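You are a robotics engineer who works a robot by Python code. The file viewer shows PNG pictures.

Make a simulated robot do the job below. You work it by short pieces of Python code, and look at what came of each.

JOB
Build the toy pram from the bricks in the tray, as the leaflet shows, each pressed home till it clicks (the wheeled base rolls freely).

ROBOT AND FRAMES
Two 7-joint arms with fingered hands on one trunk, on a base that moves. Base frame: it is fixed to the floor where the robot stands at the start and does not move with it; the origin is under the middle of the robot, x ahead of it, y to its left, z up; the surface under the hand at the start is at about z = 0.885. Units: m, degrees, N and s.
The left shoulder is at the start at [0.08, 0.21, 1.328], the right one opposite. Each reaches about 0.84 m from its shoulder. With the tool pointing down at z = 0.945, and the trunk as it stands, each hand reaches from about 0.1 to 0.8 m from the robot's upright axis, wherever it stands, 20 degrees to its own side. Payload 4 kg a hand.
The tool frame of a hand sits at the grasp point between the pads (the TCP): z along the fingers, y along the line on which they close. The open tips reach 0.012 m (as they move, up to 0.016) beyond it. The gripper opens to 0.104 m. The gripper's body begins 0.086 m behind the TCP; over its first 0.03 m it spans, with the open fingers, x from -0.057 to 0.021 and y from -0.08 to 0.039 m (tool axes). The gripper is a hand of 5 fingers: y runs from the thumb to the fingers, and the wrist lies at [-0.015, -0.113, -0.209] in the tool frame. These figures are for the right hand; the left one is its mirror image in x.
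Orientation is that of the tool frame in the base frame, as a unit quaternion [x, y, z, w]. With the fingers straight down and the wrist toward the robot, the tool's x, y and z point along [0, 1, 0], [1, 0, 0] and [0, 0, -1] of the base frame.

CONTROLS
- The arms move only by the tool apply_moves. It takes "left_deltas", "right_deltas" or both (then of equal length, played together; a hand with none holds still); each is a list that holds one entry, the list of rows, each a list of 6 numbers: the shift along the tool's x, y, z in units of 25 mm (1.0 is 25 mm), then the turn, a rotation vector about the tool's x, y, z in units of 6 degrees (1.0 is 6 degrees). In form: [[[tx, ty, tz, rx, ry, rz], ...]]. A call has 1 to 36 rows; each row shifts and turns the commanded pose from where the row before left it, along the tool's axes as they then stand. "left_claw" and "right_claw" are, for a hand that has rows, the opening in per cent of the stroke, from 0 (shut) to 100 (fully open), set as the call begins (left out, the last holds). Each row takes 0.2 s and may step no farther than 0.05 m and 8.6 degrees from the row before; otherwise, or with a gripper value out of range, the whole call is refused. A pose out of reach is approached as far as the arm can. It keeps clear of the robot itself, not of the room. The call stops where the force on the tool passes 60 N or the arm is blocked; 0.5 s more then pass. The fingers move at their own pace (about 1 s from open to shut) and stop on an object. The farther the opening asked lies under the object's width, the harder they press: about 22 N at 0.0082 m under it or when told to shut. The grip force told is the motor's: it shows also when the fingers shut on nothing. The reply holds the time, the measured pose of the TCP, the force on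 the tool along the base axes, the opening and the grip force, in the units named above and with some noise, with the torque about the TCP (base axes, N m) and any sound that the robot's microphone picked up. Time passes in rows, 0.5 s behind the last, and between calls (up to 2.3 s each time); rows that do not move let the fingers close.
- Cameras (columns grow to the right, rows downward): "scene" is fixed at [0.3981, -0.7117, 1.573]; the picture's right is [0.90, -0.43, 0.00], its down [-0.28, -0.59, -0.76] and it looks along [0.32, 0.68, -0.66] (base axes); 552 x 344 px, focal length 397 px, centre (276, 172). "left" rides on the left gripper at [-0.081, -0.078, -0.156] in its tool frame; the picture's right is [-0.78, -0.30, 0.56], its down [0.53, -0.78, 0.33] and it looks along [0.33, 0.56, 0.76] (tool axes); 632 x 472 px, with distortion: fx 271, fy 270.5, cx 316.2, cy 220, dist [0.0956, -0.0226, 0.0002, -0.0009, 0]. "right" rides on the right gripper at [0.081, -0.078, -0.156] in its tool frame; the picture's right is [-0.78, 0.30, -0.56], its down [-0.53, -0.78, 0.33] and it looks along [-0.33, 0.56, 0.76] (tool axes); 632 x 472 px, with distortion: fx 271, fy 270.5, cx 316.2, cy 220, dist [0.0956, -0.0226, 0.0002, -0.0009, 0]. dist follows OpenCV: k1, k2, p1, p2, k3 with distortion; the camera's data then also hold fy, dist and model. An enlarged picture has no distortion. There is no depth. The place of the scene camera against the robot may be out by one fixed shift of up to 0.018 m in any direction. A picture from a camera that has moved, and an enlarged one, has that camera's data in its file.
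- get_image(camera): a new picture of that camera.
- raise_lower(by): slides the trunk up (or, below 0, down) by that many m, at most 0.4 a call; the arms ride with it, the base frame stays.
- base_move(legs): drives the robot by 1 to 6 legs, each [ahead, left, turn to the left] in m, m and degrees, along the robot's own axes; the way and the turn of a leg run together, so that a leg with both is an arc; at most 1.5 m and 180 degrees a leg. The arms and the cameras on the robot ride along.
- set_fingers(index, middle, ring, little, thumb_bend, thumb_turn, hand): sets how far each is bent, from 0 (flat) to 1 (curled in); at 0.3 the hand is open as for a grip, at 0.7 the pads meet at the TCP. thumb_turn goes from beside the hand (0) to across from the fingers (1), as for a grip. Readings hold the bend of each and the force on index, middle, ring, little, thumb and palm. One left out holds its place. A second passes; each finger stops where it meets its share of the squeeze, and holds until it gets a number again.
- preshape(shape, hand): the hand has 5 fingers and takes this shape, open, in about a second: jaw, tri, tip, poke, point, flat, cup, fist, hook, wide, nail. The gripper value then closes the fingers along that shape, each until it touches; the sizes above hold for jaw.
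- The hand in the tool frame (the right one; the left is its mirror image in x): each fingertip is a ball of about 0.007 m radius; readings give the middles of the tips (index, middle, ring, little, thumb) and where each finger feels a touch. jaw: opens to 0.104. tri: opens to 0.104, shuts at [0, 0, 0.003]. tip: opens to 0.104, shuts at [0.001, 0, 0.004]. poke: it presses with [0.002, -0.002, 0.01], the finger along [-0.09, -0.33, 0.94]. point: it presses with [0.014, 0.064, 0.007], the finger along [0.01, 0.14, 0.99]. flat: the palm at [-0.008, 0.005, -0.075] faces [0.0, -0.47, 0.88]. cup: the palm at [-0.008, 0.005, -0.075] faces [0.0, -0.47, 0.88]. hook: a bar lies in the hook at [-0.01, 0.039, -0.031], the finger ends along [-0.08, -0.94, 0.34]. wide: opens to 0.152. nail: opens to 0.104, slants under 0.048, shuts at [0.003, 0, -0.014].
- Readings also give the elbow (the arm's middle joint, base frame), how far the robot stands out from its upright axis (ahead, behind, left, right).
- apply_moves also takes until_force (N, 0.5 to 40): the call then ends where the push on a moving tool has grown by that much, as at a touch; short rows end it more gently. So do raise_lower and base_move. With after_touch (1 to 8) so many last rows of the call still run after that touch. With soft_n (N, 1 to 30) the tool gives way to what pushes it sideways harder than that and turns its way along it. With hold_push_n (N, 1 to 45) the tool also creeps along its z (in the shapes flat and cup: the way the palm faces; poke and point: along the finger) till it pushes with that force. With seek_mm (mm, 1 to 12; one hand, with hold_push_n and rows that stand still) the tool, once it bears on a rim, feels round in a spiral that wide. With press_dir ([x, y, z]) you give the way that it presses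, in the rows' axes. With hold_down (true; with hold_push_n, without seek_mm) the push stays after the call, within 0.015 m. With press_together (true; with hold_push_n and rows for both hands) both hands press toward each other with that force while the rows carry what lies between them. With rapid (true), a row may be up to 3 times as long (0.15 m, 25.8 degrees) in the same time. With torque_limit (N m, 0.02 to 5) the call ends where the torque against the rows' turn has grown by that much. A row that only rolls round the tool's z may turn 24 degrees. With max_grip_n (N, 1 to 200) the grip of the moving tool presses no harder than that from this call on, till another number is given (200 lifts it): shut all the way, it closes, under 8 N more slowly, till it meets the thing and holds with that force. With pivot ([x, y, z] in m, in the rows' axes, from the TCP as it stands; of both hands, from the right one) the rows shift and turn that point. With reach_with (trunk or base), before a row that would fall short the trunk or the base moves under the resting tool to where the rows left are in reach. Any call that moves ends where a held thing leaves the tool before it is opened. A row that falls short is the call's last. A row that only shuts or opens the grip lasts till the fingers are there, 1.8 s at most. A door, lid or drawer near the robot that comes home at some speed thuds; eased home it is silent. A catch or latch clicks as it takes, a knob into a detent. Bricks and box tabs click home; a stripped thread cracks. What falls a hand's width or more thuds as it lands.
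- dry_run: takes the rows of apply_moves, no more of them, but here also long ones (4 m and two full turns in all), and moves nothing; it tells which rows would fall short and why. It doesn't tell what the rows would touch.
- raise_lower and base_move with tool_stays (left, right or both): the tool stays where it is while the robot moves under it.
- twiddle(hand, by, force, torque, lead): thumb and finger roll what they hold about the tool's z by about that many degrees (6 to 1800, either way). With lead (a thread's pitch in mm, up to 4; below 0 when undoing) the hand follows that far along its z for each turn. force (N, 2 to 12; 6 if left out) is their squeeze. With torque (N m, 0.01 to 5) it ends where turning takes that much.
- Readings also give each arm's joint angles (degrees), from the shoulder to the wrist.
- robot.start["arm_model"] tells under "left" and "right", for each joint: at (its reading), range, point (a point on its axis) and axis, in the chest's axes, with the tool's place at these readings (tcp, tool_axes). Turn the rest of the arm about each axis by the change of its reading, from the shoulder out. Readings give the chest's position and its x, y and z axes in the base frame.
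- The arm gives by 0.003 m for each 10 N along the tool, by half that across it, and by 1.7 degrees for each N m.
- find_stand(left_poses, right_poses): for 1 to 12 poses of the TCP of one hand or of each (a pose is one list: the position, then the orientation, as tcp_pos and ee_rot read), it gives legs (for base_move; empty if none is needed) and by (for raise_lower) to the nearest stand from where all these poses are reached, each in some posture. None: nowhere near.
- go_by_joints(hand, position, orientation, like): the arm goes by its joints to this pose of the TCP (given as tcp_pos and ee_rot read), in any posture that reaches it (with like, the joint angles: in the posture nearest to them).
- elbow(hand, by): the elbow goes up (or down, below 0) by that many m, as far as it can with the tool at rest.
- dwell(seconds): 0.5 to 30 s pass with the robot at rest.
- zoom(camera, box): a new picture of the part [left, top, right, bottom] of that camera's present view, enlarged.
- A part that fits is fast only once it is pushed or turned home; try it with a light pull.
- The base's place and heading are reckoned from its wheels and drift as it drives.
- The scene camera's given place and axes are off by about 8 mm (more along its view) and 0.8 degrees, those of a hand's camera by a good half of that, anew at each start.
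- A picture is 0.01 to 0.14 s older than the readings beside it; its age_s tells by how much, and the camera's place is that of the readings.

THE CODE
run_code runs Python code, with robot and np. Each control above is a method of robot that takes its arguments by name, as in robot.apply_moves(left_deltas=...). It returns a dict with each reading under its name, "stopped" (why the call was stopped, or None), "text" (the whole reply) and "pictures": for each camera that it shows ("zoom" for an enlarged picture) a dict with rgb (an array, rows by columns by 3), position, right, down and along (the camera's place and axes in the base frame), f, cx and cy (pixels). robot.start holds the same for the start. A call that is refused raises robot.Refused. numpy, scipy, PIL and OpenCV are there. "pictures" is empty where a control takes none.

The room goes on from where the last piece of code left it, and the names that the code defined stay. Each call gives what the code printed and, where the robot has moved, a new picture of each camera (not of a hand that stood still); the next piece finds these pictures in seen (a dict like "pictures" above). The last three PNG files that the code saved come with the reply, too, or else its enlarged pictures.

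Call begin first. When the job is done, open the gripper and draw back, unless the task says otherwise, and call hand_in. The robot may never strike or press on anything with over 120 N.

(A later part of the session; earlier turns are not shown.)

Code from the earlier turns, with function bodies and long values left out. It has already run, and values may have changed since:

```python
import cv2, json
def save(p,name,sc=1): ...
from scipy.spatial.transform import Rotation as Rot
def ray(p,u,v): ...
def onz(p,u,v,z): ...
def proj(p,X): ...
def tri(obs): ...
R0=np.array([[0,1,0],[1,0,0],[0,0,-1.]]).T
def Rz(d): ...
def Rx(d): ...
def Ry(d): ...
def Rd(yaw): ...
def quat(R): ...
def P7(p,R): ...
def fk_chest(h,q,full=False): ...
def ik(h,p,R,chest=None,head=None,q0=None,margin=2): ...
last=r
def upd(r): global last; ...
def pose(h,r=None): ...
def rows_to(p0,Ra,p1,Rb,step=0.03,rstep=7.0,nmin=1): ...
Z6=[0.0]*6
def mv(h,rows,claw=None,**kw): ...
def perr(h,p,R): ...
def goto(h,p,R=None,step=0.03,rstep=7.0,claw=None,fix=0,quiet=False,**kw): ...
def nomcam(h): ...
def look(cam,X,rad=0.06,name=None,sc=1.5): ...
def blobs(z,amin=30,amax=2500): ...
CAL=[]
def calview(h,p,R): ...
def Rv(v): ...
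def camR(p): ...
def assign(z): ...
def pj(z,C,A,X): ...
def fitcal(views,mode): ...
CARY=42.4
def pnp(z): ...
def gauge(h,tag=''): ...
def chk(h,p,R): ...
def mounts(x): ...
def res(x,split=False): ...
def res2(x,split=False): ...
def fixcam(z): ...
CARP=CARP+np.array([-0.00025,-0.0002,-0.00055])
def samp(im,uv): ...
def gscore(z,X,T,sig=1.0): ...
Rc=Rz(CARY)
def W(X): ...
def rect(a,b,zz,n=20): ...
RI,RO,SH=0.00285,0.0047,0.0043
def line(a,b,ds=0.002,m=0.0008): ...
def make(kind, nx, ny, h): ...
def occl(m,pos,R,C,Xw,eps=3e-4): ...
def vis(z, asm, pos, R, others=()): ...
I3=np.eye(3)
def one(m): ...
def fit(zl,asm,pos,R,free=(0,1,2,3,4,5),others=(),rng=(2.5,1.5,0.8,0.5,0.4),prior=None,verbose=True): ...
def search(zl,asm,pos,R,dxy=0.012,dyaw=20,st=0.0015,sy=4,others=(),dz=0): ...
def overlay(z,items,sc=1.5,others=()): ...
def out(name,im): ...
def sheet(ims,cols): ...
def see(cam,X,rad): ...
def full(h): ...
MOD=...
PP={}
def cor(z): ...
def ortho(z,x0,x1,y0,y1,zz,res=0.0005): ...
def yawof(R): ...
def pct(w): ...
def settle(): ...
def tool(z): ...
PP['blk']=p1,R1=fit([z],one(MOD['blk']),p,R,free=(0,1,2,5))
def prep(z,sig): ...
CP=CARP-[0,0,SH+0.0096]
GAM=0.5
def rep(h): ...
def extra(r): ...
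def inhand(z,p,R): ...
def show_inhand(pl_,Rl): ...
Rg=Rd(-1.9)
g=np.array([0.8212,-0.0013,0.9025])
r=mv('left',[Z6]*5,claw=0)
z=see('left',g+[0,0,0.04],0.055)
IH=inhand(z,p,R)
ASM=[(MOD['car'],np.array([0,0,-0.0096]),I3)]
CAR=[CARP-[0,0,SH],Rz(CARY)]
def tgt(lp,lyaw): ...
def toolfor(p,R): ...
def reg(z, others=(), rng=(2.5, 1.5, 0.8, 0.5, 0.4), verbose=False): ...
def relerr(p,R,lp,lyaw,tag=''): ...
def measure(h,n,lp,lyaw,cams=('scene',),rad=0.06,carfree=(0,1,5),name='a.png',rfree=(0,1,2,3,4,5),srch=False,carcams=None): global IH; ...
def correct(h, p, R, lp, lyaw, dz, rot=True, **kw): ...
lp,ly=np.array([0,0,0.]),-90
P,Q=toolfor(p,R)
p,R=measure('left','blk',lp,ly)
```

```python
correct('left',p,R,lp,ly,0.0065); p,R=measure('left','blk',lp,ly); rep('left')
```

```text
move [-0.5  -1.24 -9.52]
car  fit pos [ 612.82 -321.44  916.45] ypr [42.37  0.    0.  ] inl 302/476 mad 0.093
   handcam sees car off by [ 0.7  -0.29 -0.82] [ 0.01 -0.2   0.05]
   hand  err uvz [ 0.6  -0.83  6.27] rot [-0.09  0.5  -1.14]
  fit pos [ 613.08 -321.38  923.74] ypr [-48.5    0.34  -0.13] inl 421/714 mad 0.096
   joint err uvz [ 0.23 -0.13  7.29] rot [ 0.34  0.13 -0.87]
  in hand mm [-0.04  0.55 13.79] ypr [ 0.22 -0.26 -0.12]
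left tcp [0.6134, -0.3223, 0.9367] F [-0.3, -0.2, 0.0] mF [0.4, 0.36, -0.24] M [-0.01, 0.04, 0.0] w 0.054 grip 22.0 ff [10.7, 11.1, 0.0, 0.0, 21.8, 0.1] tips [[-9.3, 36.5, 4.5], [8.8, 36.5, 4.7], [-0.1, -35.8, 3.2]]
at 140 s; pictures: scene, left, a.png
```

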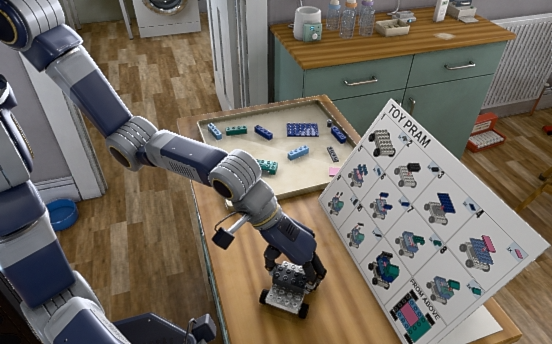

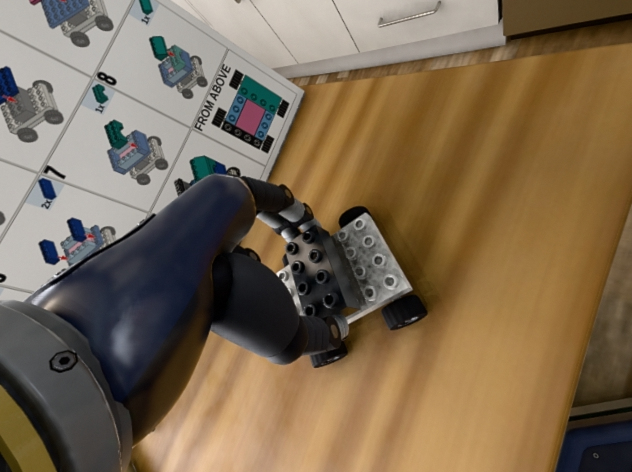

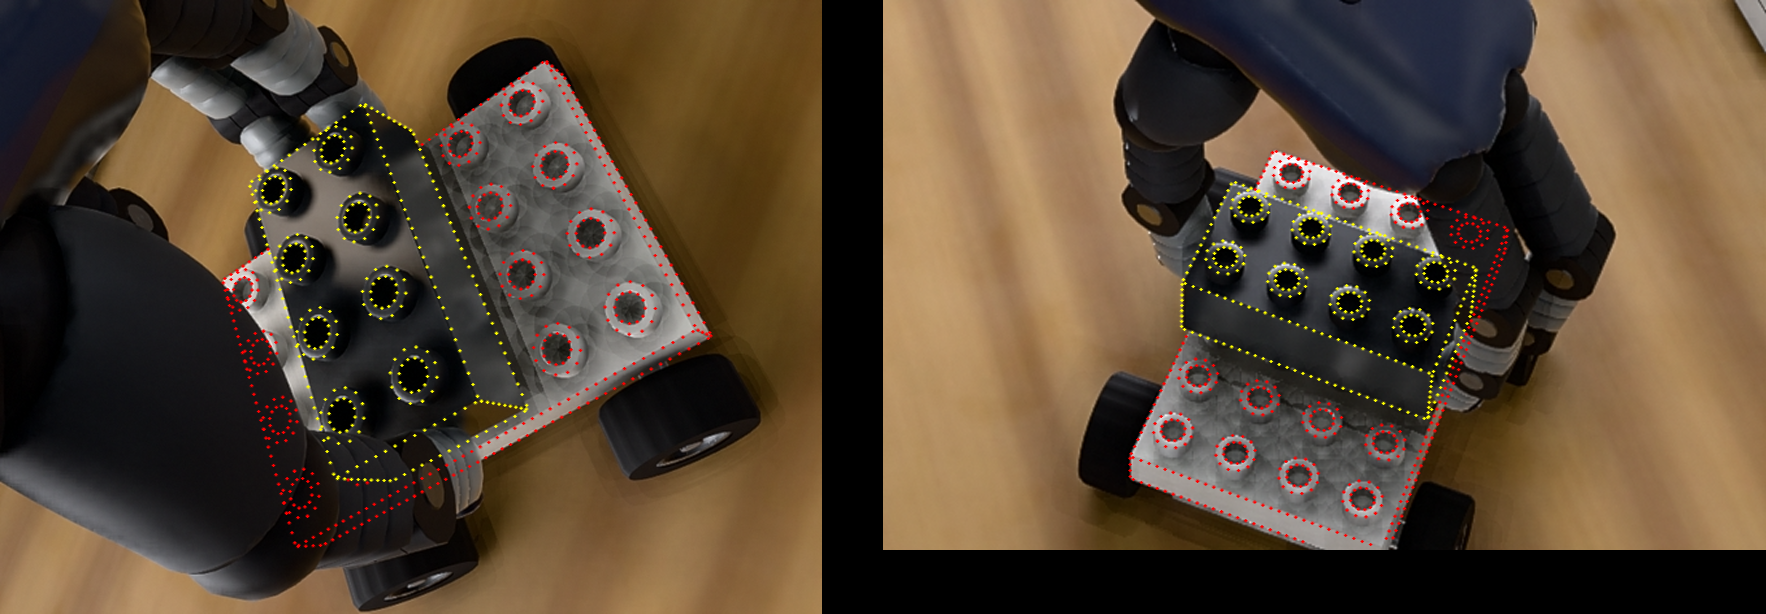

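```python
rows=[[0,0,0.04,0,0,-0.5/6]]+[[0,0,0.04,0,0,0]]*8
r=mv('left',rows,until_force=3); extra(r); rep('left')
p,R=measure('left','blk',lp,ly); rep('left')
```

```text
STOPPED stopped in row 6 (left hand): the force on the tool changed by as much as was asked; the commanded pose now lies on the row's line, as far along as the tool got
>> stopped in row 6 (left hand): the force on the tool changed by as much as was asked; the commanded pose now lies on the row's line, as far along as the tool got
left tcp [0.614, -0.3209, 0.9339] F [-0.3, -0.7, -0.2] mF [0.4, 0.36, -0.24] M [-0.01, 0.0, 0.0] w 0.0535 grip 21.6 ff [10.9, 11.1, 0.1, 0.1, 21.9, 0.0] tips [[-9.3, 36.5, 4.5], [8.8, 36.5, 4.7], [-0.1, -35.8, 3.2]]
car  fit pos [ 612.51 -321.62  916.45] ypr [42.14  0.    0.  ] inl 272/504 mad 0.098
   handcam sees car off by [-0.3  -0.02 -1.41] [-0.09 -0.08  0.03]
   hand  err uvz [ 0.62 -0.46  2.8 ] rot [-0.29  0.06 -0.04]
  fit pos [ 612.75 -321.36  920.03] ypr [-47.74  -0.04   0.25] inl 413/714 mad 0.112
   joint err uvz [0.35 0.03 3.58] rot [-0.04 -0.25  0.12]
  in hand mm [-0.12  0.65 13.98] ypr [ 0.47 -0.36 -0.02]
left tcp [0.6128, -0.3209, 0.9327] F [0.7, -0.2, -0.6] mF [0.05, 0.16, -0.48] M [0.02, 0.01, -0.01] w 0.0538 grip 21.6 ff [11.1, 10.8, 0.0, 0.0, 21.7, 0.0] tips [[-9.3, 36.5, 4.5], [8.8, 36.5, 4.7], [-1.2, -36.3, 3.1]]
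at 143 s; pictures: scene, left, a.png
```

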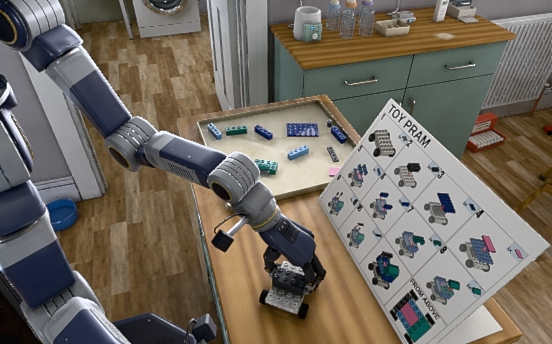

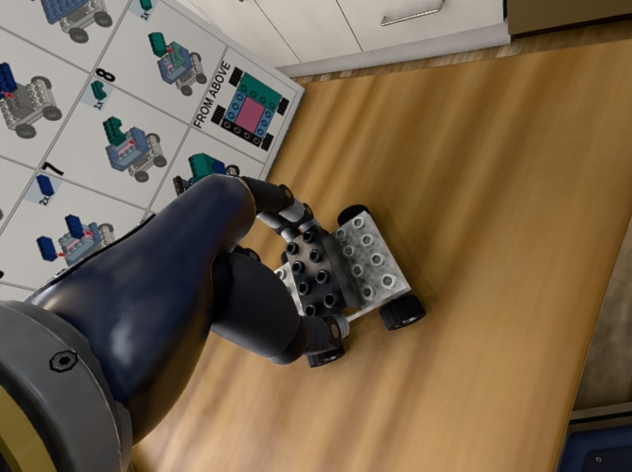

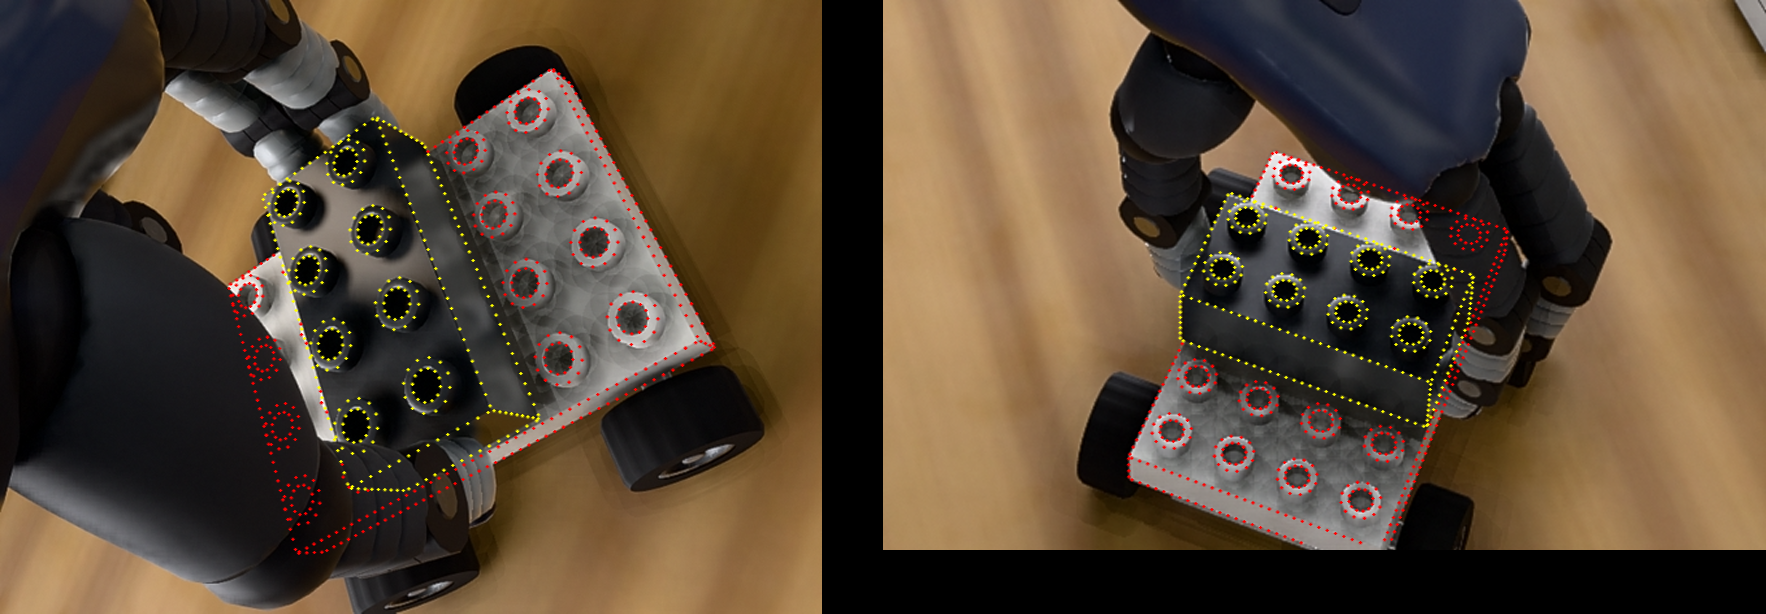

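```python
for F in [8,14,20]:
    r=mv('left',[Z6]*6,hold_push_n=F); extra(r); rep('left')
    if 'click' in r['text']: break
p,R=measure('left','blk',lp,ly); rep('left')
```

```text
left tcp [0.6125, -0.3227, 0.933] F [-1.0, 2.4, 9.0] mF [-1.22, 1.52, 7.05] M [0.03, 0.03, -0.01] w 0.0531 grip 22.2 ff [10.3, 10.5, 0.0, 0.0, 23.2, 0.1] tips [[-9.3, 36.5, 4.5], [8.8, 36.5, 4.7], [-1.2, -36.3, 3.1]]
left tcp [0.6131, -0.3235, 0.9324] F [-2.1, 2.1, 13.1] mF [-2.1, 2.13, 12.34] M [0.07, 0.09, 0.01] w 0.0535 grip 22.4 ff [9.8, 10.3, 0.0, 0.0, 23.4, 0.0] tips [[-9.5, 35.5, 3.8], [9.0, 35.4, 4.0], [-0.3, -36.4, 3.5]]
left tcp [0.6128, -0.3246, 0.9304] F [-2.4, 3.4, 17.8] mF [-2.74, 2.8, 17.4] M [0.08, 0.08, 0.0] w 0.0534 grip 22.2 ff [9.6, 10.1, 0.0, 0.0, 24.0, 0.1] tips [[-9.5, 35.5, 3.8], [9.3, 34.5, 2.7], [-0.3, -36.4, 3.5]]
car  fit pos [ 611.75 -322.28  916.45] ypr [42.16  0.    0.  ] inl 264/488 mad 0.090
   handcam sees car off by [ 1.47 -0.69 -0.28] [-0.15 -0.18 -0.04]
   hand  err uvz [ 0.28 -0.01  1.4 ] rot [-0.69  0.47  0.14]
  fit pos [ 611.89 -322.15  917.99] ypr [-47.71  -0.9   -0.54] inl 427/714 mad 0.116
   joint err uvz [0.19 0.   1.54] rot [-0.9   0.53  0.13]
  in hand mm [-0.23 -0.87 12.22] ypr [ 0.5  -0.49 -0.63]
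left tcp [0.6128, -0.3246, 0.9304] F [-2.9, 4.1, 18.3] mF [-3.42, 3.0, 18.15] M [0.05, 0.0, 0.01] w 0.0534 grip 21.9 ff [9.7, 10.5, 0.0, 0.0, 23.8, 0.0] tips [[-9.5, 35.5, 3.8], [9.3, 34.5, 2.7], [-0.3, -36.4, 3.5]]
at 148 s; pictures: scene, left, a.png
```

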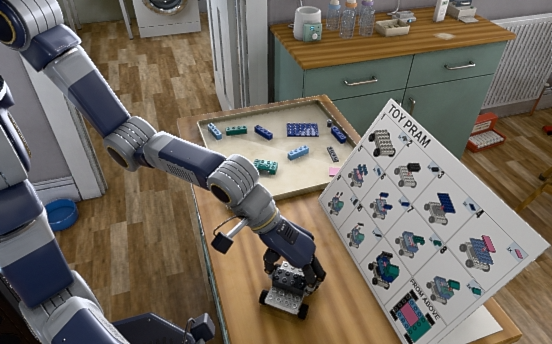

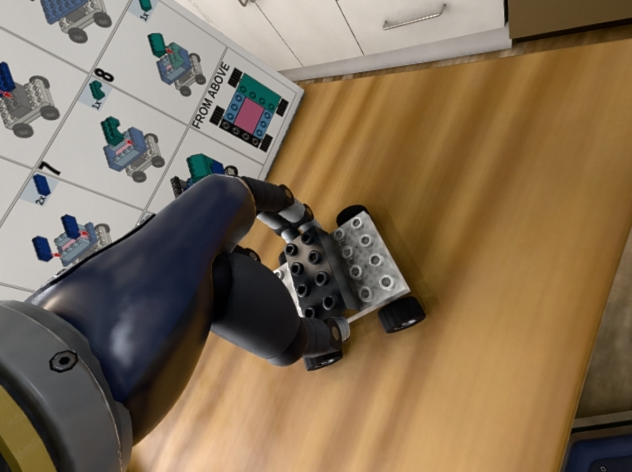

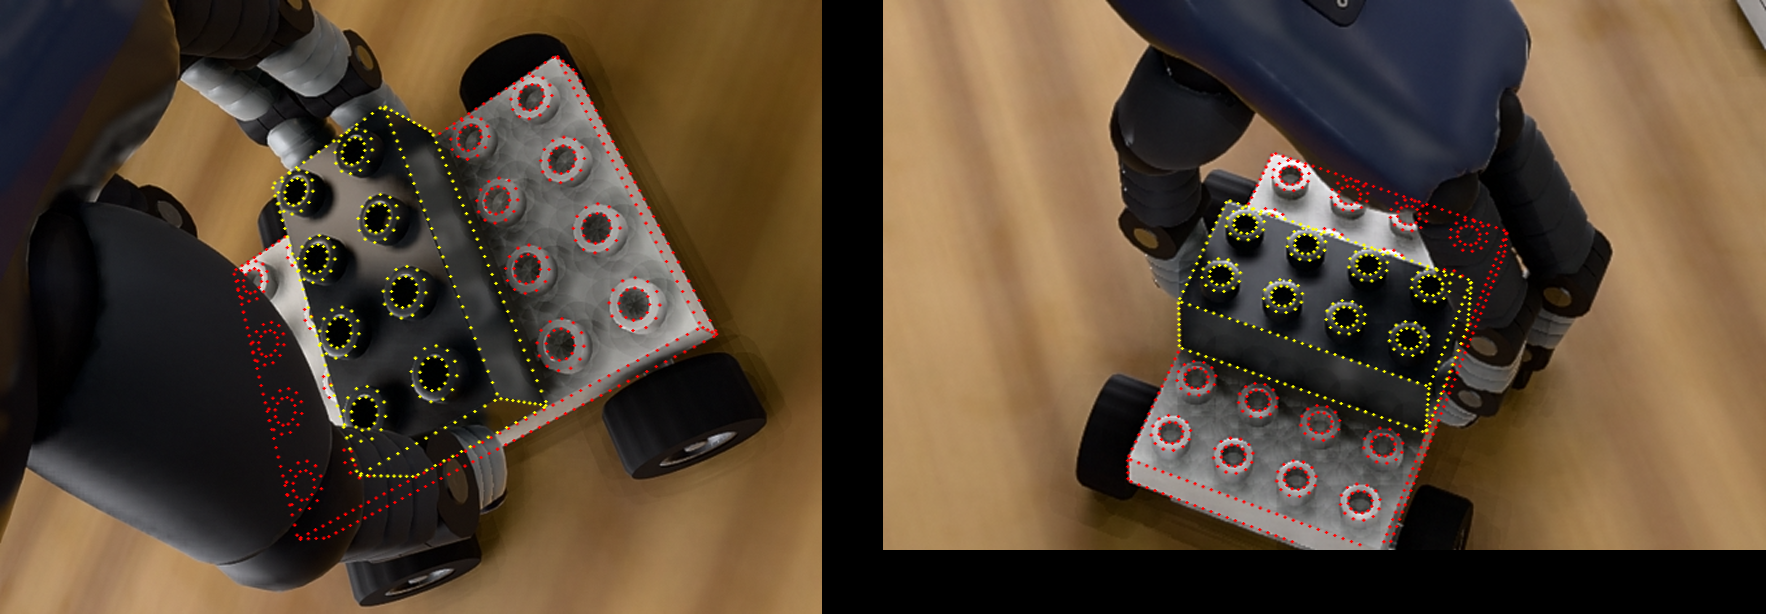

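```python
for F in [24,29]:
    r=mv('left',[Z6]*6,hold_push_n=F); extra(r); rep('left')
    if 'click' in r['text']: break
p,R=measure('left','blk',lp,ly); rep('left')
```

```text
>> heard: click
left tcp [0.6131, -0.3239, 0.9275] F [-2.9, 3.7, 22.6] mF [-3.02, 3.19, 21.89] M [0.14, 0.09, 0.02] w 0.0536 grip 21.9 ff [9.4, 10.3, 0.0, 0.1, 24.3, 0.0] tips [[-8.9, 35.4, 3.0], [9.3, 34.5, 2.7], [-0.1, -38.2, 3.4]]
car  fit pos [ 611.59 -322.45  916.45] ypr [42.18  0.    0.  ] inl 273/508 mad 0.090
   handcam sees car off by [ 0.52  0.18 -0.44] [-0.01 -0.16 -0.02]
   hand  err uvz [ 0.4  -0.26 -0.31] rot [-0.09  0.13 -0.05]
  fit pos [ 611.79 -322.28  916.58] ypr [-47.76  -0.03   0.09] inl 424/714 mad 0.101
   joint err uvz [ 0.26 -0.    0.13] rot [-0.03 -0.09  0.06]
  in hand mm [-0.05 -1.33 11.22] ypr [0.44 0.49 0.08]
left tcp [0.613, -0.324, 0.9274] F [-3.0, 3.7, 23.2] mF [-3.05, 3.37, 23.17] M [0.12, 0.14, 0.04] w 0.0536 grip 21.8 ff [9.4, 10.3, 0.0, 0.0, 24.3, 0.1] tips [[-8.9, 35.4, 3.0], [9.3, 34.5, 2.7], [-0.1, -38.2, 3.4]]
at 150 s; pictures: scene, a.png
```

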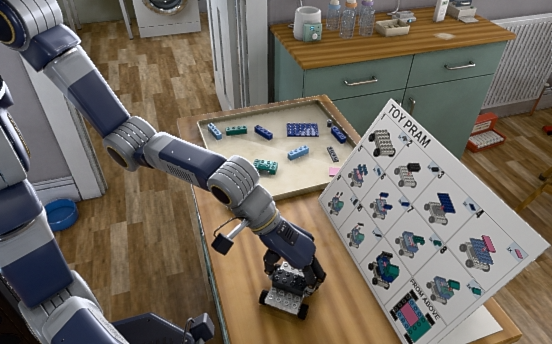

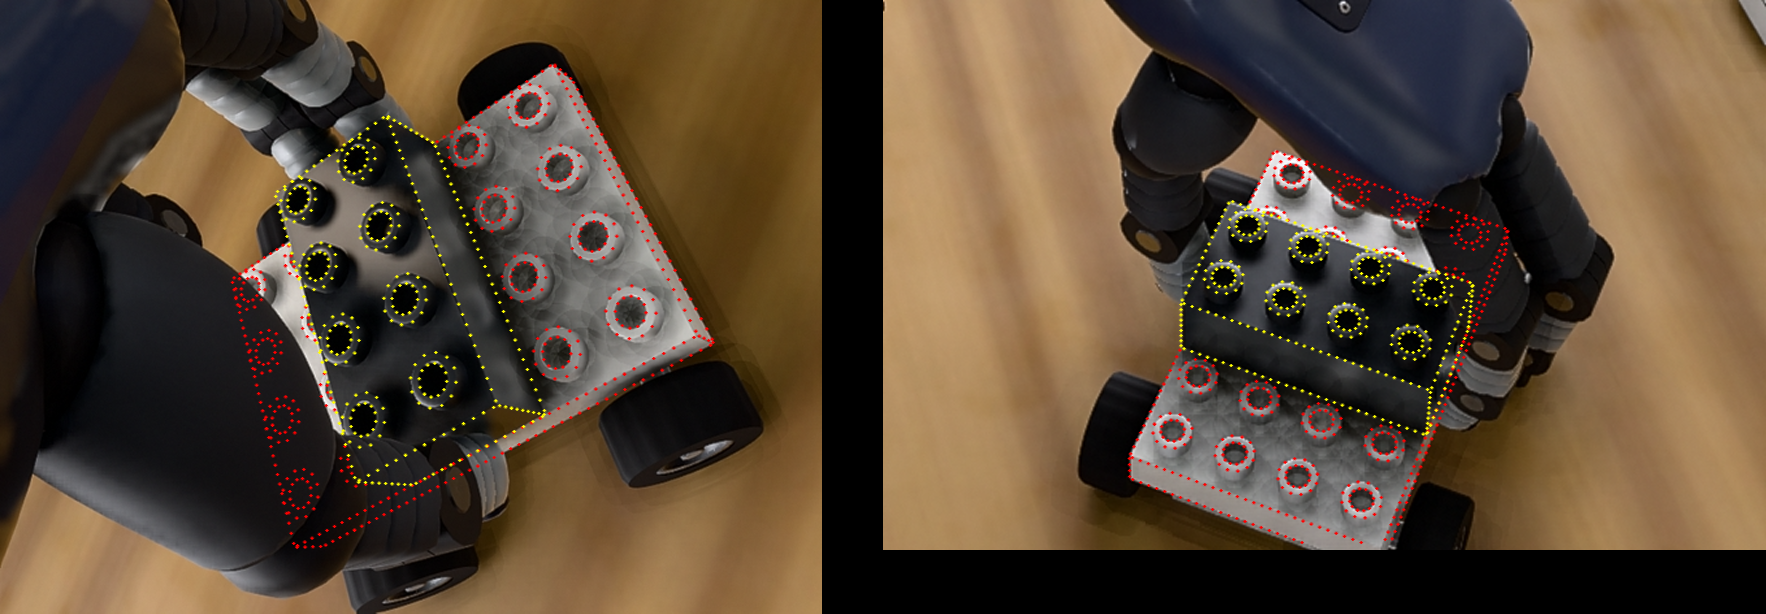

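```python
r=mv('left',[Z6]*5,hold_push_n=2); rep('left')
r=mv('left',[Z6]*3,claw=pct(0.076)); rep('left')
P,Q=pose('left'); goto('left',P+[0,0,0.07],Q,step=0.015)
ASM.append((MOD['blk'],np.array([0,0,0.]),Rz(-90)))
def carfit(cams=('scene',),free=(0,1,5),name=None,rad=0.07,srch=False):
    zs_=[see(c,CAR[0]+[0,0,0.02],rad) for c in cams]
    if srch: CAR[0],CAR[1]=search(zs_[:1],ASM,*CAR,dxy=0.015,dyaw=8,sy=2)
    CAR[0],CAR[1]=fit(zs_[:1],ASM,*CAR,free=free)
    if name: out(name,sheet([overlay(z if k==0 else reg(z)[0],[(ASM,*CAR)],1.3) for k,z in enumerate(zs_)],2))
settle(); carfit(('scene','left'),name='a.png')
ch=np.array(last['chest position'])
for n,yaws in dict(plate=[64.3,-115.7],pink=[-31.6,58.4],lb1=[-83,7],lb2=[8.8,-81,99],db1=[-71,19],db2=[86,-94,-4],arch=[-38,52],slope=[-14.4,75.6,165.6],r1=[0,-45,45],r2=[0,-45],bar=[75.5,-14.5,-104.5]).items():
    print(n,[(y,[round(ik('left',PP[n][0]+[0,0,0.012],Rd(y),ch-[0,0,d],-7.9)[1]) for d in (0,0.1,0.2)]) for y in yaws])
```

```text
left tcp [0.614, -0.322, 0.9289] F [0.3, -0.5, 2.8] mF [-0.62, 0.7, 8.09] M [-0.03, -0.05, 0.02] w 0.0537 grip 22.0 ff [10.5, 10.9, 0.0, 0.0, 20.6, 0.1] tips [[-9.3, 34.9, 3.9], [8.7, 34.7, 4.2], [-0.2, -37.1, 2.6]]
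left tcp [0.6137, -0.3232, 0.9276] F [0.0, 0.5, -0.6] mF [0.08, -0.21, 0.97] M [-0.03, -0.01, -0.02] w 0.076 grip 0.0 ff [0.0, 0.1, 0.0, 0.1, 0.1, 0.1] tips [[-9.5, 45.4, 4.1], [7.7, 46.1, 4.0], [0.6, -46.6, 3.5]]
left err mm [0.7 1.5 0.6] deg [0. 0. 0.] F [0.4, -0.5, 0.4] elb [0.4297, 0.0241, 1.0901] q [-38.0, 41.2, -18.2, 70.3, 2.4, -73.9, 15.5]
  fit pos [ 612.76 -321.23  916.45] ypr [42.22  0.    0.  ] inl 550/885 mad 0.128
plate [(64.3, [0, 0, 0]), (-115.7, [74, 59, 53])]
pink [(-31.6, [0, 0, 0]), (58.4, [36, 18, 10])]
lb1 [(-83, [0, 0, 0]), (7, [0, 0, 0])]
lb2 [(8.8, [0, 0, 0]), (-81, [0, 0, 0]), (99, [14, 0, 0])]
db1 [(-71, [0, 0, 0]), (19, [0, 0, 0])]
db2 [(86, [84, 66, 58]), (-94, [97, 80, 73]), (-4, [15, 0, 0])]
arch [(-38, [0, 0, 0]), (52, [0, 0, 0])]
slope [(-14.4, [0, 0, 0]), (75.6, [0, 0, 0]), (165.6, [29, 16, 16])]
r1 [(0, [20, 0, 0]), (-45, [52, 31, 23]), (45, [38, 17, 8])]
r2 [(0, [0, 0, 0]), (-45, [0, 0, 0])]
bar [(75.5, [48, 30, 22]), (-14.5, [0, 0, 0]), (-104.5, [71, 54, 47])]
at 155 s; pictures: scene, left, a.png
```

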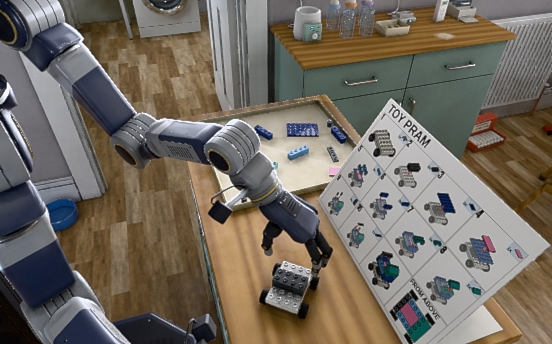

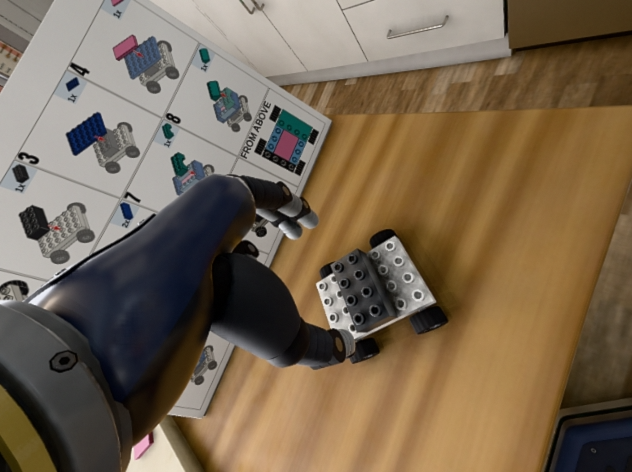

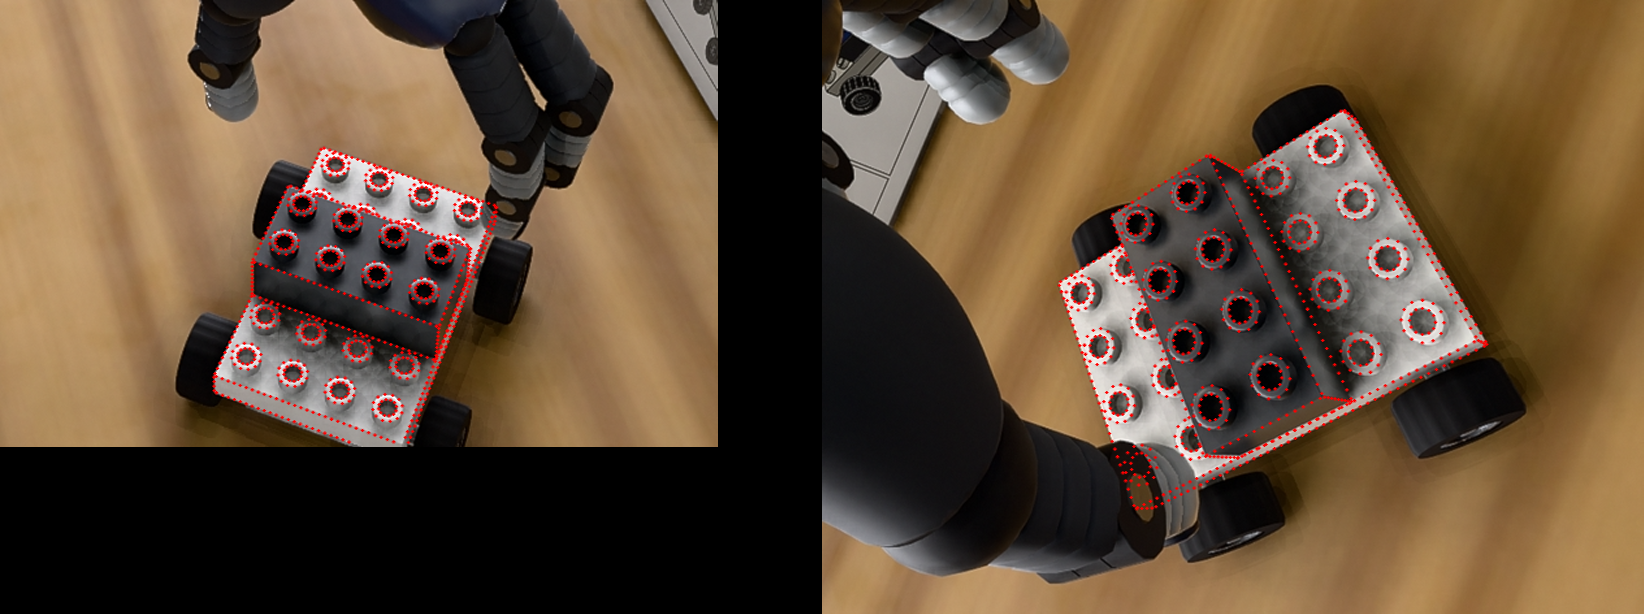

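```python
def locate(h,n,free=(0,1,2,5),rad=None,name='a.png',srch=0.008,scene=False):
    settle(); m=MOD[n]; p,R=PP[n]; rad=rad or max(0.03,m['nx']*0.008+0.022)
    zl=[see(h,p+[0,0,m['h']*.7],rad)]+([see('scene',p+[0,0,m['h']*.7],rad)] if scene else [])
    if m['kind']=='round': free=(0,1,2)
    if srch: p,R=search(zl,one(m),p,R,dxy=srch,dyaw=0 if m['kind']=='round' else 8)
    p,R=fit(zl,one(m),p,R,free=free); print('   moved by',((p-PP[n][0])*1000).round(1)); PP[n]=(p,R); show_inhand(*inhand(zl[0],p,R))
    if name: out(name,sheet([overlay(z,[(one(m),p,R)],1.2) for z in zl],2))
    return p,R
goto('left',[0.70,-0.10,1.02],Rd(-20)); goto('left',[0.84,0.14,1.0],Rd(40))
p,R=PP['plate']; Rg=Rd(yawof(R)+90); chk('left',p+[0,0,0.01],Rg)
goto('left',p+[0,0,0.05],Rg,claw=pct(0.078)); p,R=locate('left','plate')
```

```text
left err mm [-2.4  3.  -1.2] deg [-0.29  0.22 -0.2 ] F [-0.5, -0.9, -0.4] elb [0.404, 0.102, 1.047] q [-18.2, 26.4, -9.0, 96.8, -4.8, -86.9, 14.1]
left err mm [-0.3 -2.3  0.8] deg [0.56 0.12 0.35] F [-1.0, -0.4, 0.3] elb [0.4708, 0.112, 1.0852] q [-3.8, 39.9, 3.1, 71.2, -29.7, -85.1, 44.7]
left res 0.0 q [ -1.  63.  -1.  11. -37. -67.  87.] elb [0.552 0.111 1.172] wrist [0.841 0.063 1.108]
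left err mm [1.5 0.  1.1] deg [-0.22  0.05  0.15] F [-0.1, -0.8, -0.4] elb [0.5467, 0.1033, 1.1576] q [-2.2, 59.5, 4.4, 25.6, -40.0, -75.5, 79.1]
  fit pos [904.55 159.67 888.73] ypr [-25.81   0.     0.  ] inl 615/819 mad 0.081
   moved by [ 0.3  1.  -0.2]
  in hand mm [ 0.82  0.47 51.14] ypr [-90.13   0.06   0.23]
at 162 s; pictures: scene, left, a.png
```

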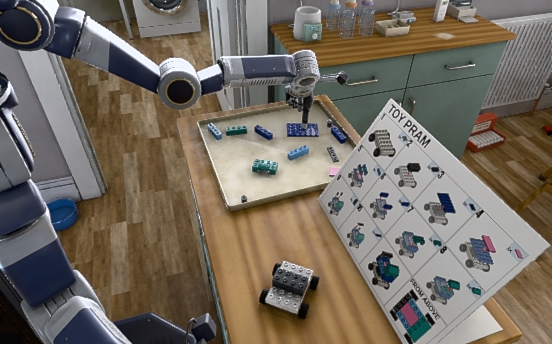

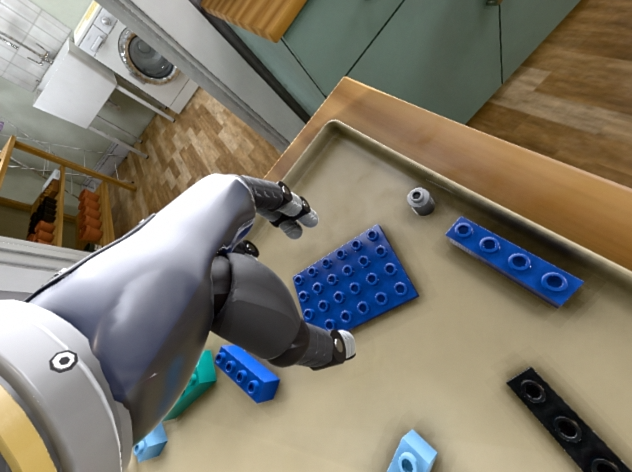

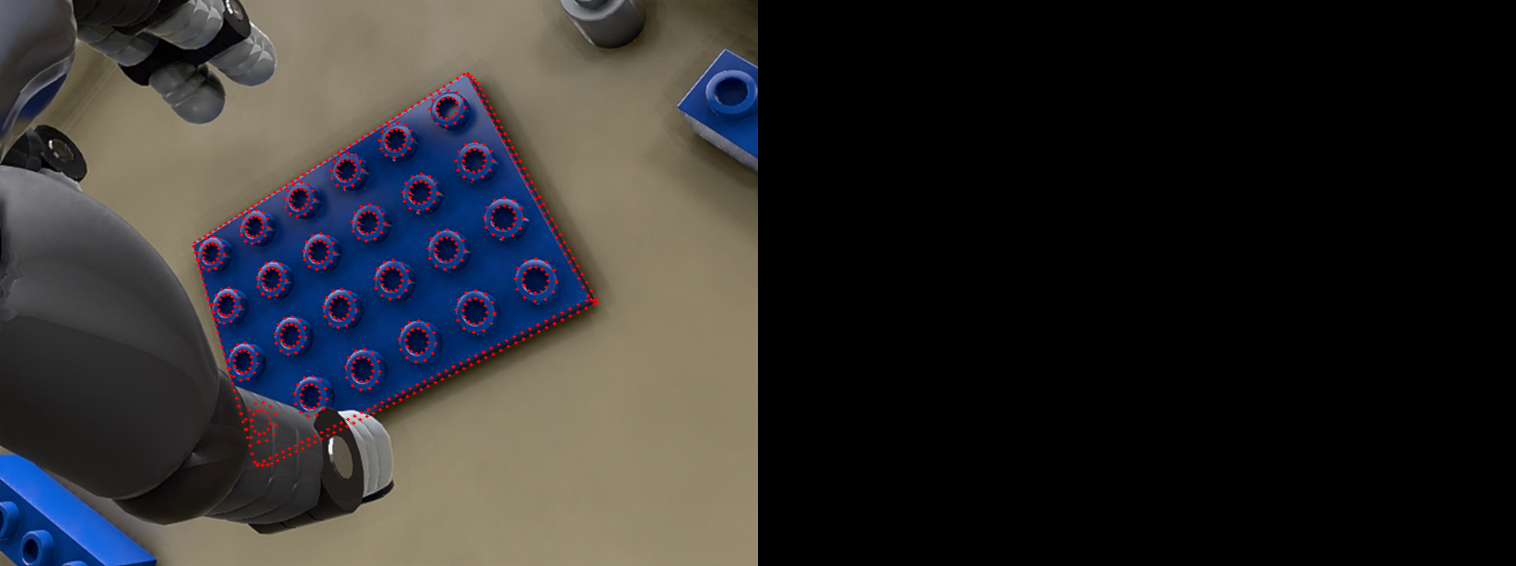

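```python
r=upd(robot.raise_lower(by=-0.08,tool_stays='both')); extra(r); print(last['chest position'],last['left_joint angles'],last['right_joint angles'],last['right_elbow'],last['right_tcp_pos'])
p,R=locate('left','plate',srch=0,name=None)
Rg=Rd(yawof(R)+90); g=p+[0,0,0.0105]
goto('left',g+[0,0,0.008],Rg,step=0.012)
r=mv('left',[[0,0,0.05,0,0,0]]*10,until_force=2); settle(); rep('left')
p,R=locate('left','plate',srch=0)
```

```text
[0.1937, -0.048, 1.2473] [-2.6, 61.6, 4.4, 37.0, -38.7, -86.1, 70.8] [65.8, 17.3, -3.9, 117.6, 18.7, -100.9, -20.6] [0.2586, -0.3319, 0.9552] [0.4307, -0.5801, 0.9712]
  fit pos [903.7  159.03 888.04] ypr [-25.77   0.     0.  ] inl 630/819 mad 0.091
   moved by [-0.8 -0.6 -0.7]
  in hand mm [ 0.89  0.82 52.12] ypr [-90.05   0.21   0.16]
left err mm [ 1.1  2.2 -1.1] deg [-0.25 -0.06  0.  ] F [-0.6, 0.0, 0.0] elb [0.5448, 0.1052, 1.0794] q [-2.3, 59.7, 4.3, 33.7, -38.8, -81.9, 73.7]
STOPPED stopped in row 7 (left hand): the force on the tool changed by as much as was asked; the commanded pose now lies on the row's line, as far along as the tool got
left tcp [0.9042, 0.1608, 0.9004] F [0.6, -0.2, -0.4] mF [-0.36, -0.26, 0.72] M [-0.02, 0.03, 0.0] w 0.0774 grip 0.2 ff [0.0, 0.3, 0.0, 0.0, 0.1, 0.1] tips [[-9.5, 46.0, 3.3], [9.1, 45.9, 4.5], [-0.1, -47.4, 3.3]]
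  fit pos [904.15 159.8  887.65] ypr [-25.77   0.     0.  ] inl 495/819 mad 0.097
   moved by [ 0.5  0.8 -0.4]
  in hand mm [-1.   -1.17 13.11] ypr [-90.07   0.07   0.11]
at 169 s; pictures: scene, left, a.png
```

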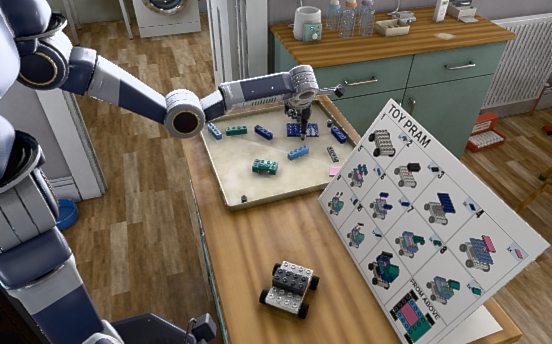

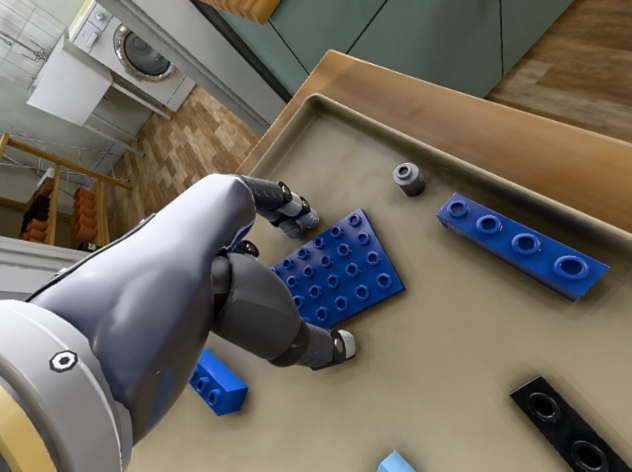

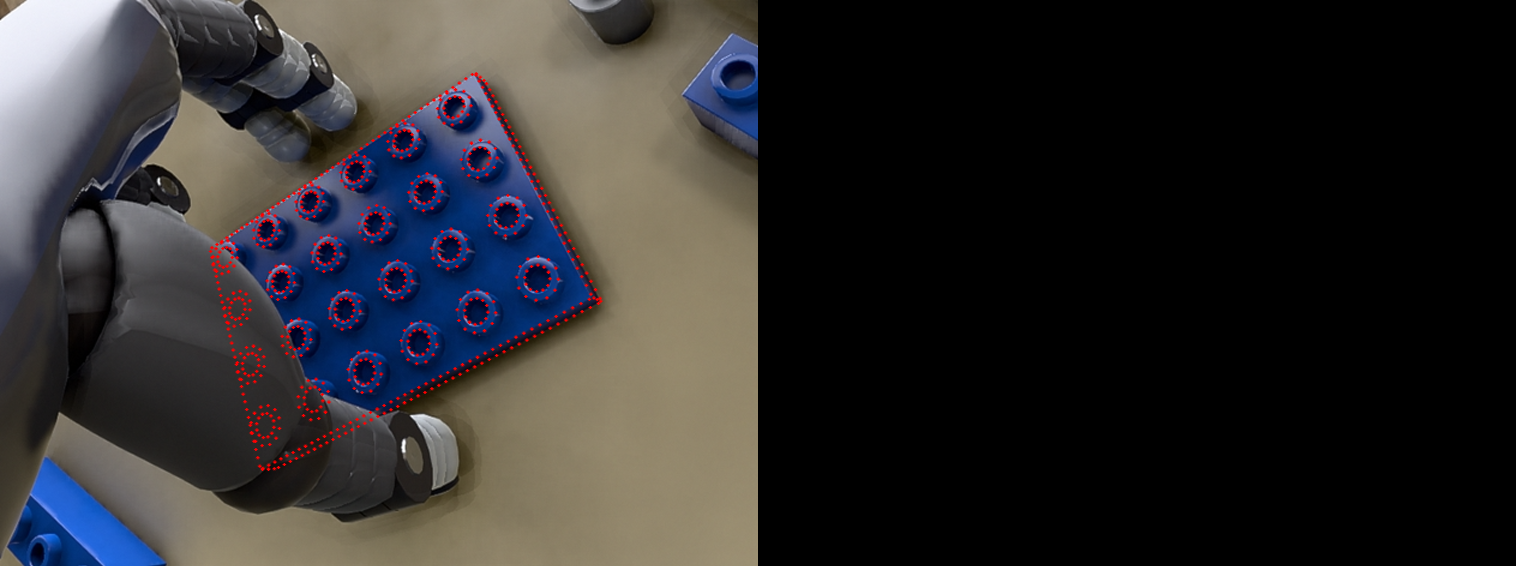

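```python
r=mv('left',[Z6]*4,hold_push_n=4); rep('left')
r=mv('left',[Z6]*6,claw=0,hold_push_n=4); extra(r); rep('left')
def held(h,n,rng=(4,2.5,1.5,.8,.5,.4),name='a.png',free=(0,1,2,3,4,5)):
    global IH
    settle(); P,Q=pose(h); m=MOD[n]; p=P+Q@IH[0]; z=see(h,p+[0,0,m['h']*.7],max(0.03,m['nx']*0.008+0.022)); P,Q=tool(z)
    p,R=fit([z],one(m),P+Q@IH[0],Q@IH[1],rng=rng,free=free); IH=inhand(z,p,R); show_inhand(*IH); rep(h)
    if name: out(name,overlay(z,[(one(m),p,R)],1.2))
    return p,R
P,Q=pose('left'); IH=(Q.T@(p-P),Q.T@R); held('left','plate',name='b.png')
r=mv('left',[[0,0,-0.2,0,0,0]]*6); extra(r); held('left','plate')
```

```text
left tcp [0.9046, 0.1606, 0.9002] F [-0.1, -0.3, 4.2] mF [-0.59, 0.3, 2.5] M [0.17, -0.04, 0.07] w 0.0779 grip 0.0 ff [0.0, 3.6, 0.0, 0.0, 0.0, 0.0] tips [[-9.5, 46.0, 3.3], [9.1, 45.9, 4.5], [-0.1, -47.4, 3.3]]
left tcp [0.9058, 0.161, 0.9053] F [-0.3, 0.8, 10.7] mF [0.14, 0.32, 5.68] M [-0.08, 0.01, 0.05] w 0.0468 grip 18.3 ff [7.7, 9.4, 0.1, 0.0, 23.4, 0.1] tips [[-9.5, 31.2, 3.8], [8.8, 32.0, 3.3], [-0.2, -29.9, 2.9]]
  fit pos [904.38 159.6  888.18] ypr [-26.2    0.22   0.3 ] inl 466/819 mad 0.087
  in hand mm [ 0.26 -1.79 16.71] ypr [-90.69   0.75   0.02]
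left tcp [0.9061, 0.1613, 0.9055] F [1.3, 0.4, 10.1] mF [-0.68, 0.66, 9.86] M [-0.05, -0.02, 0.05] w 0.0445 grip 21.7 ff [9.2, 10.8, 0.0, 0.0, 24.3, 0.1] tips [[-9.0, 30.4, 4.3], [8.8, 31.5, 3.4], [-0.2, -29.9, 2.9]]
  fit pos [900.08 158.04 908.09] ypr [-27.31   0.22  -2.68] inl 464/819 mad 0.085
  in hand mm [ 1.58 -4.06 19.67] ypr [-91.28   0.16  -2.61]
left tcp [0.9035, 0.1604, 0.9285] F [0.4, 0.6, -0.1] mF [-0.41, 0.41, 0.09] M [0.03, -0.02, 0.02] w 0.0341 grip 22.6 ff [8.8, 10.0, 0.0, 0.0, 90.5, 0.0] tips [[-7.3, 23.1, 5.0], [8.8, 25.7, 3.7], [0.1, -23.6, 2.4]]
at 174 s; pictures: scene, left, b.png, a.png
```

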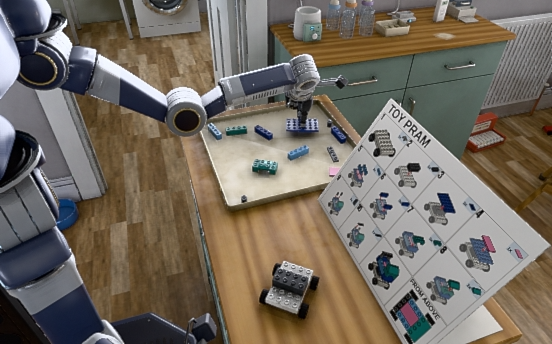

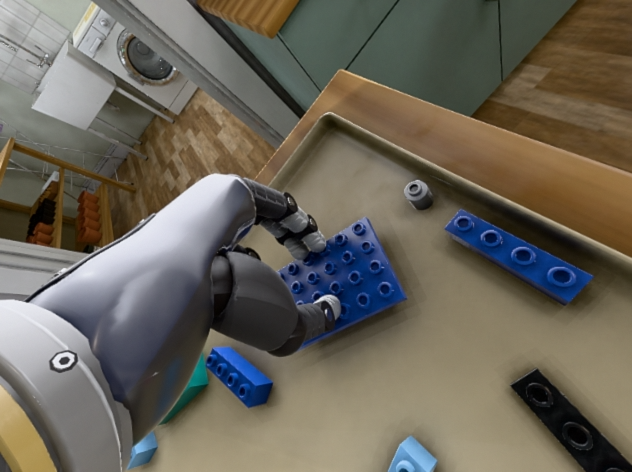

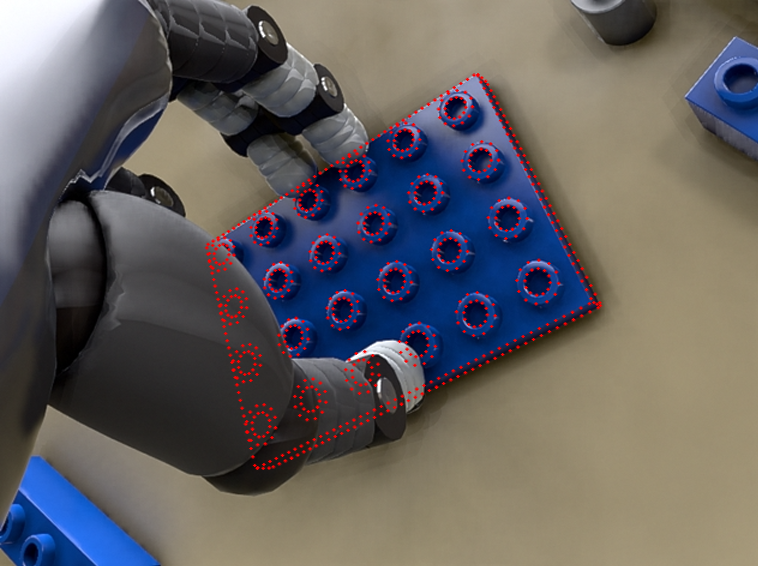

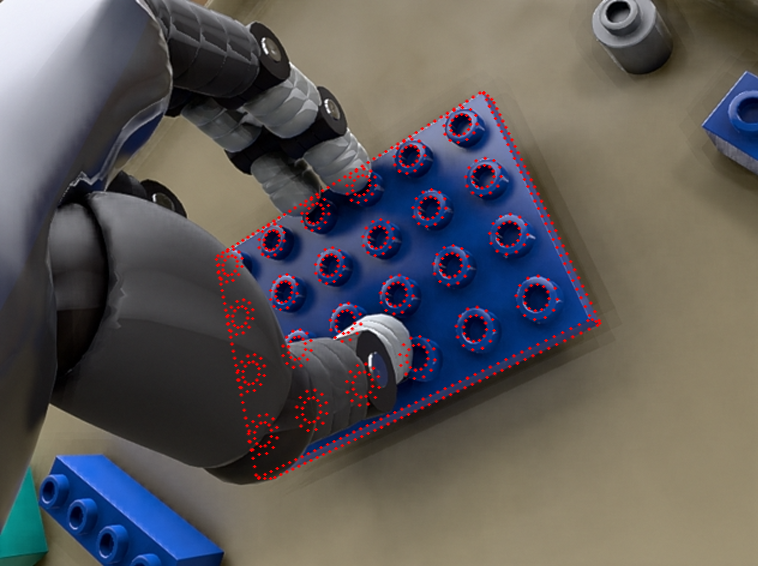

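```python
r=mv('left',[[0,0,0.12,0,0,0]]*9,until_force=2.5); extra(r); held('left','plate',name='b.png')
r=mv('left',[Z6]*4,claw=pct(0.078)); extra(r); rep('left')
P,Q=pose('left'); goto('left',P+[0,0,0.02],Rg,step=0.008)
p,R=locate('left','plate')
```

```text
STOPPED stopped in row 8 (left hand): the force on the tool changed by as much as was asked; the commanded pose now lies on the row's line, as far along as the tool got
>> stopped in row 8 (left hand): the force on the tool changed by as much as was asked; the commanded pose now lies on the row's line, as far along as the tool got
  fit pos [901.98 157.45 889.31] ypr [-27.34   0.22  -2.67] inl 463/819 mad 0.075
  in hand mm [ 1.58 -4.45 19.66] ypr [-91.34   0.14  -2.62]
left tcp [0.9055, 0.1603, 0.9089] F [-1.2, 0.1, 0.1] mF [0.04, 0.65, -0.77] M [0.02, -0.04, -0.01] w 0.0333 grip 21.4 ff [9.1, 9.9, 0.0, 0.0, 90.6, 0.1] tips [[-7.8, 23.0, 3.4], [8.8, 25.7, 3.7], [0.1, -23.6, 2.4]]
left tcp [0.9055, 0.1603, 0.909] F [-0.2, -0.2, -0.4] mF [0.08, 0.22, 0.09] M [0.01, 0.0, 0.0] w 0.0789 grip 0.0 ff [0.0, 0.0, 0.0, 0.0, 22.1, 0.0] tips [[-9.4, 46.4, 4.8], [9.6, 46.1, 4.3], [-0.3, -47.2, 2.8]]
left err mm [-2.  -0.4  0.8] deg [-0.09  0.14  0.23] F [-0.6, -0.2, -0.6] elb [0.5459, 0.1054, 1.0855] q [-2.4, 61.0, 4.1, 35.9, -38.7, -85.0, 71.8]
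  fit pos [906.2  150.14 891.15] ypr [-25.47   0.     0.  ] inl 98/819 mad 0.129
   moved by [ 2.  -9.7  3.5]
  in hand mm [-7.16 -7.8  38.08] ypr [-90.01  -0.12   0.11]
at 180 s; pictures: scene, left, b.png, a.png
```

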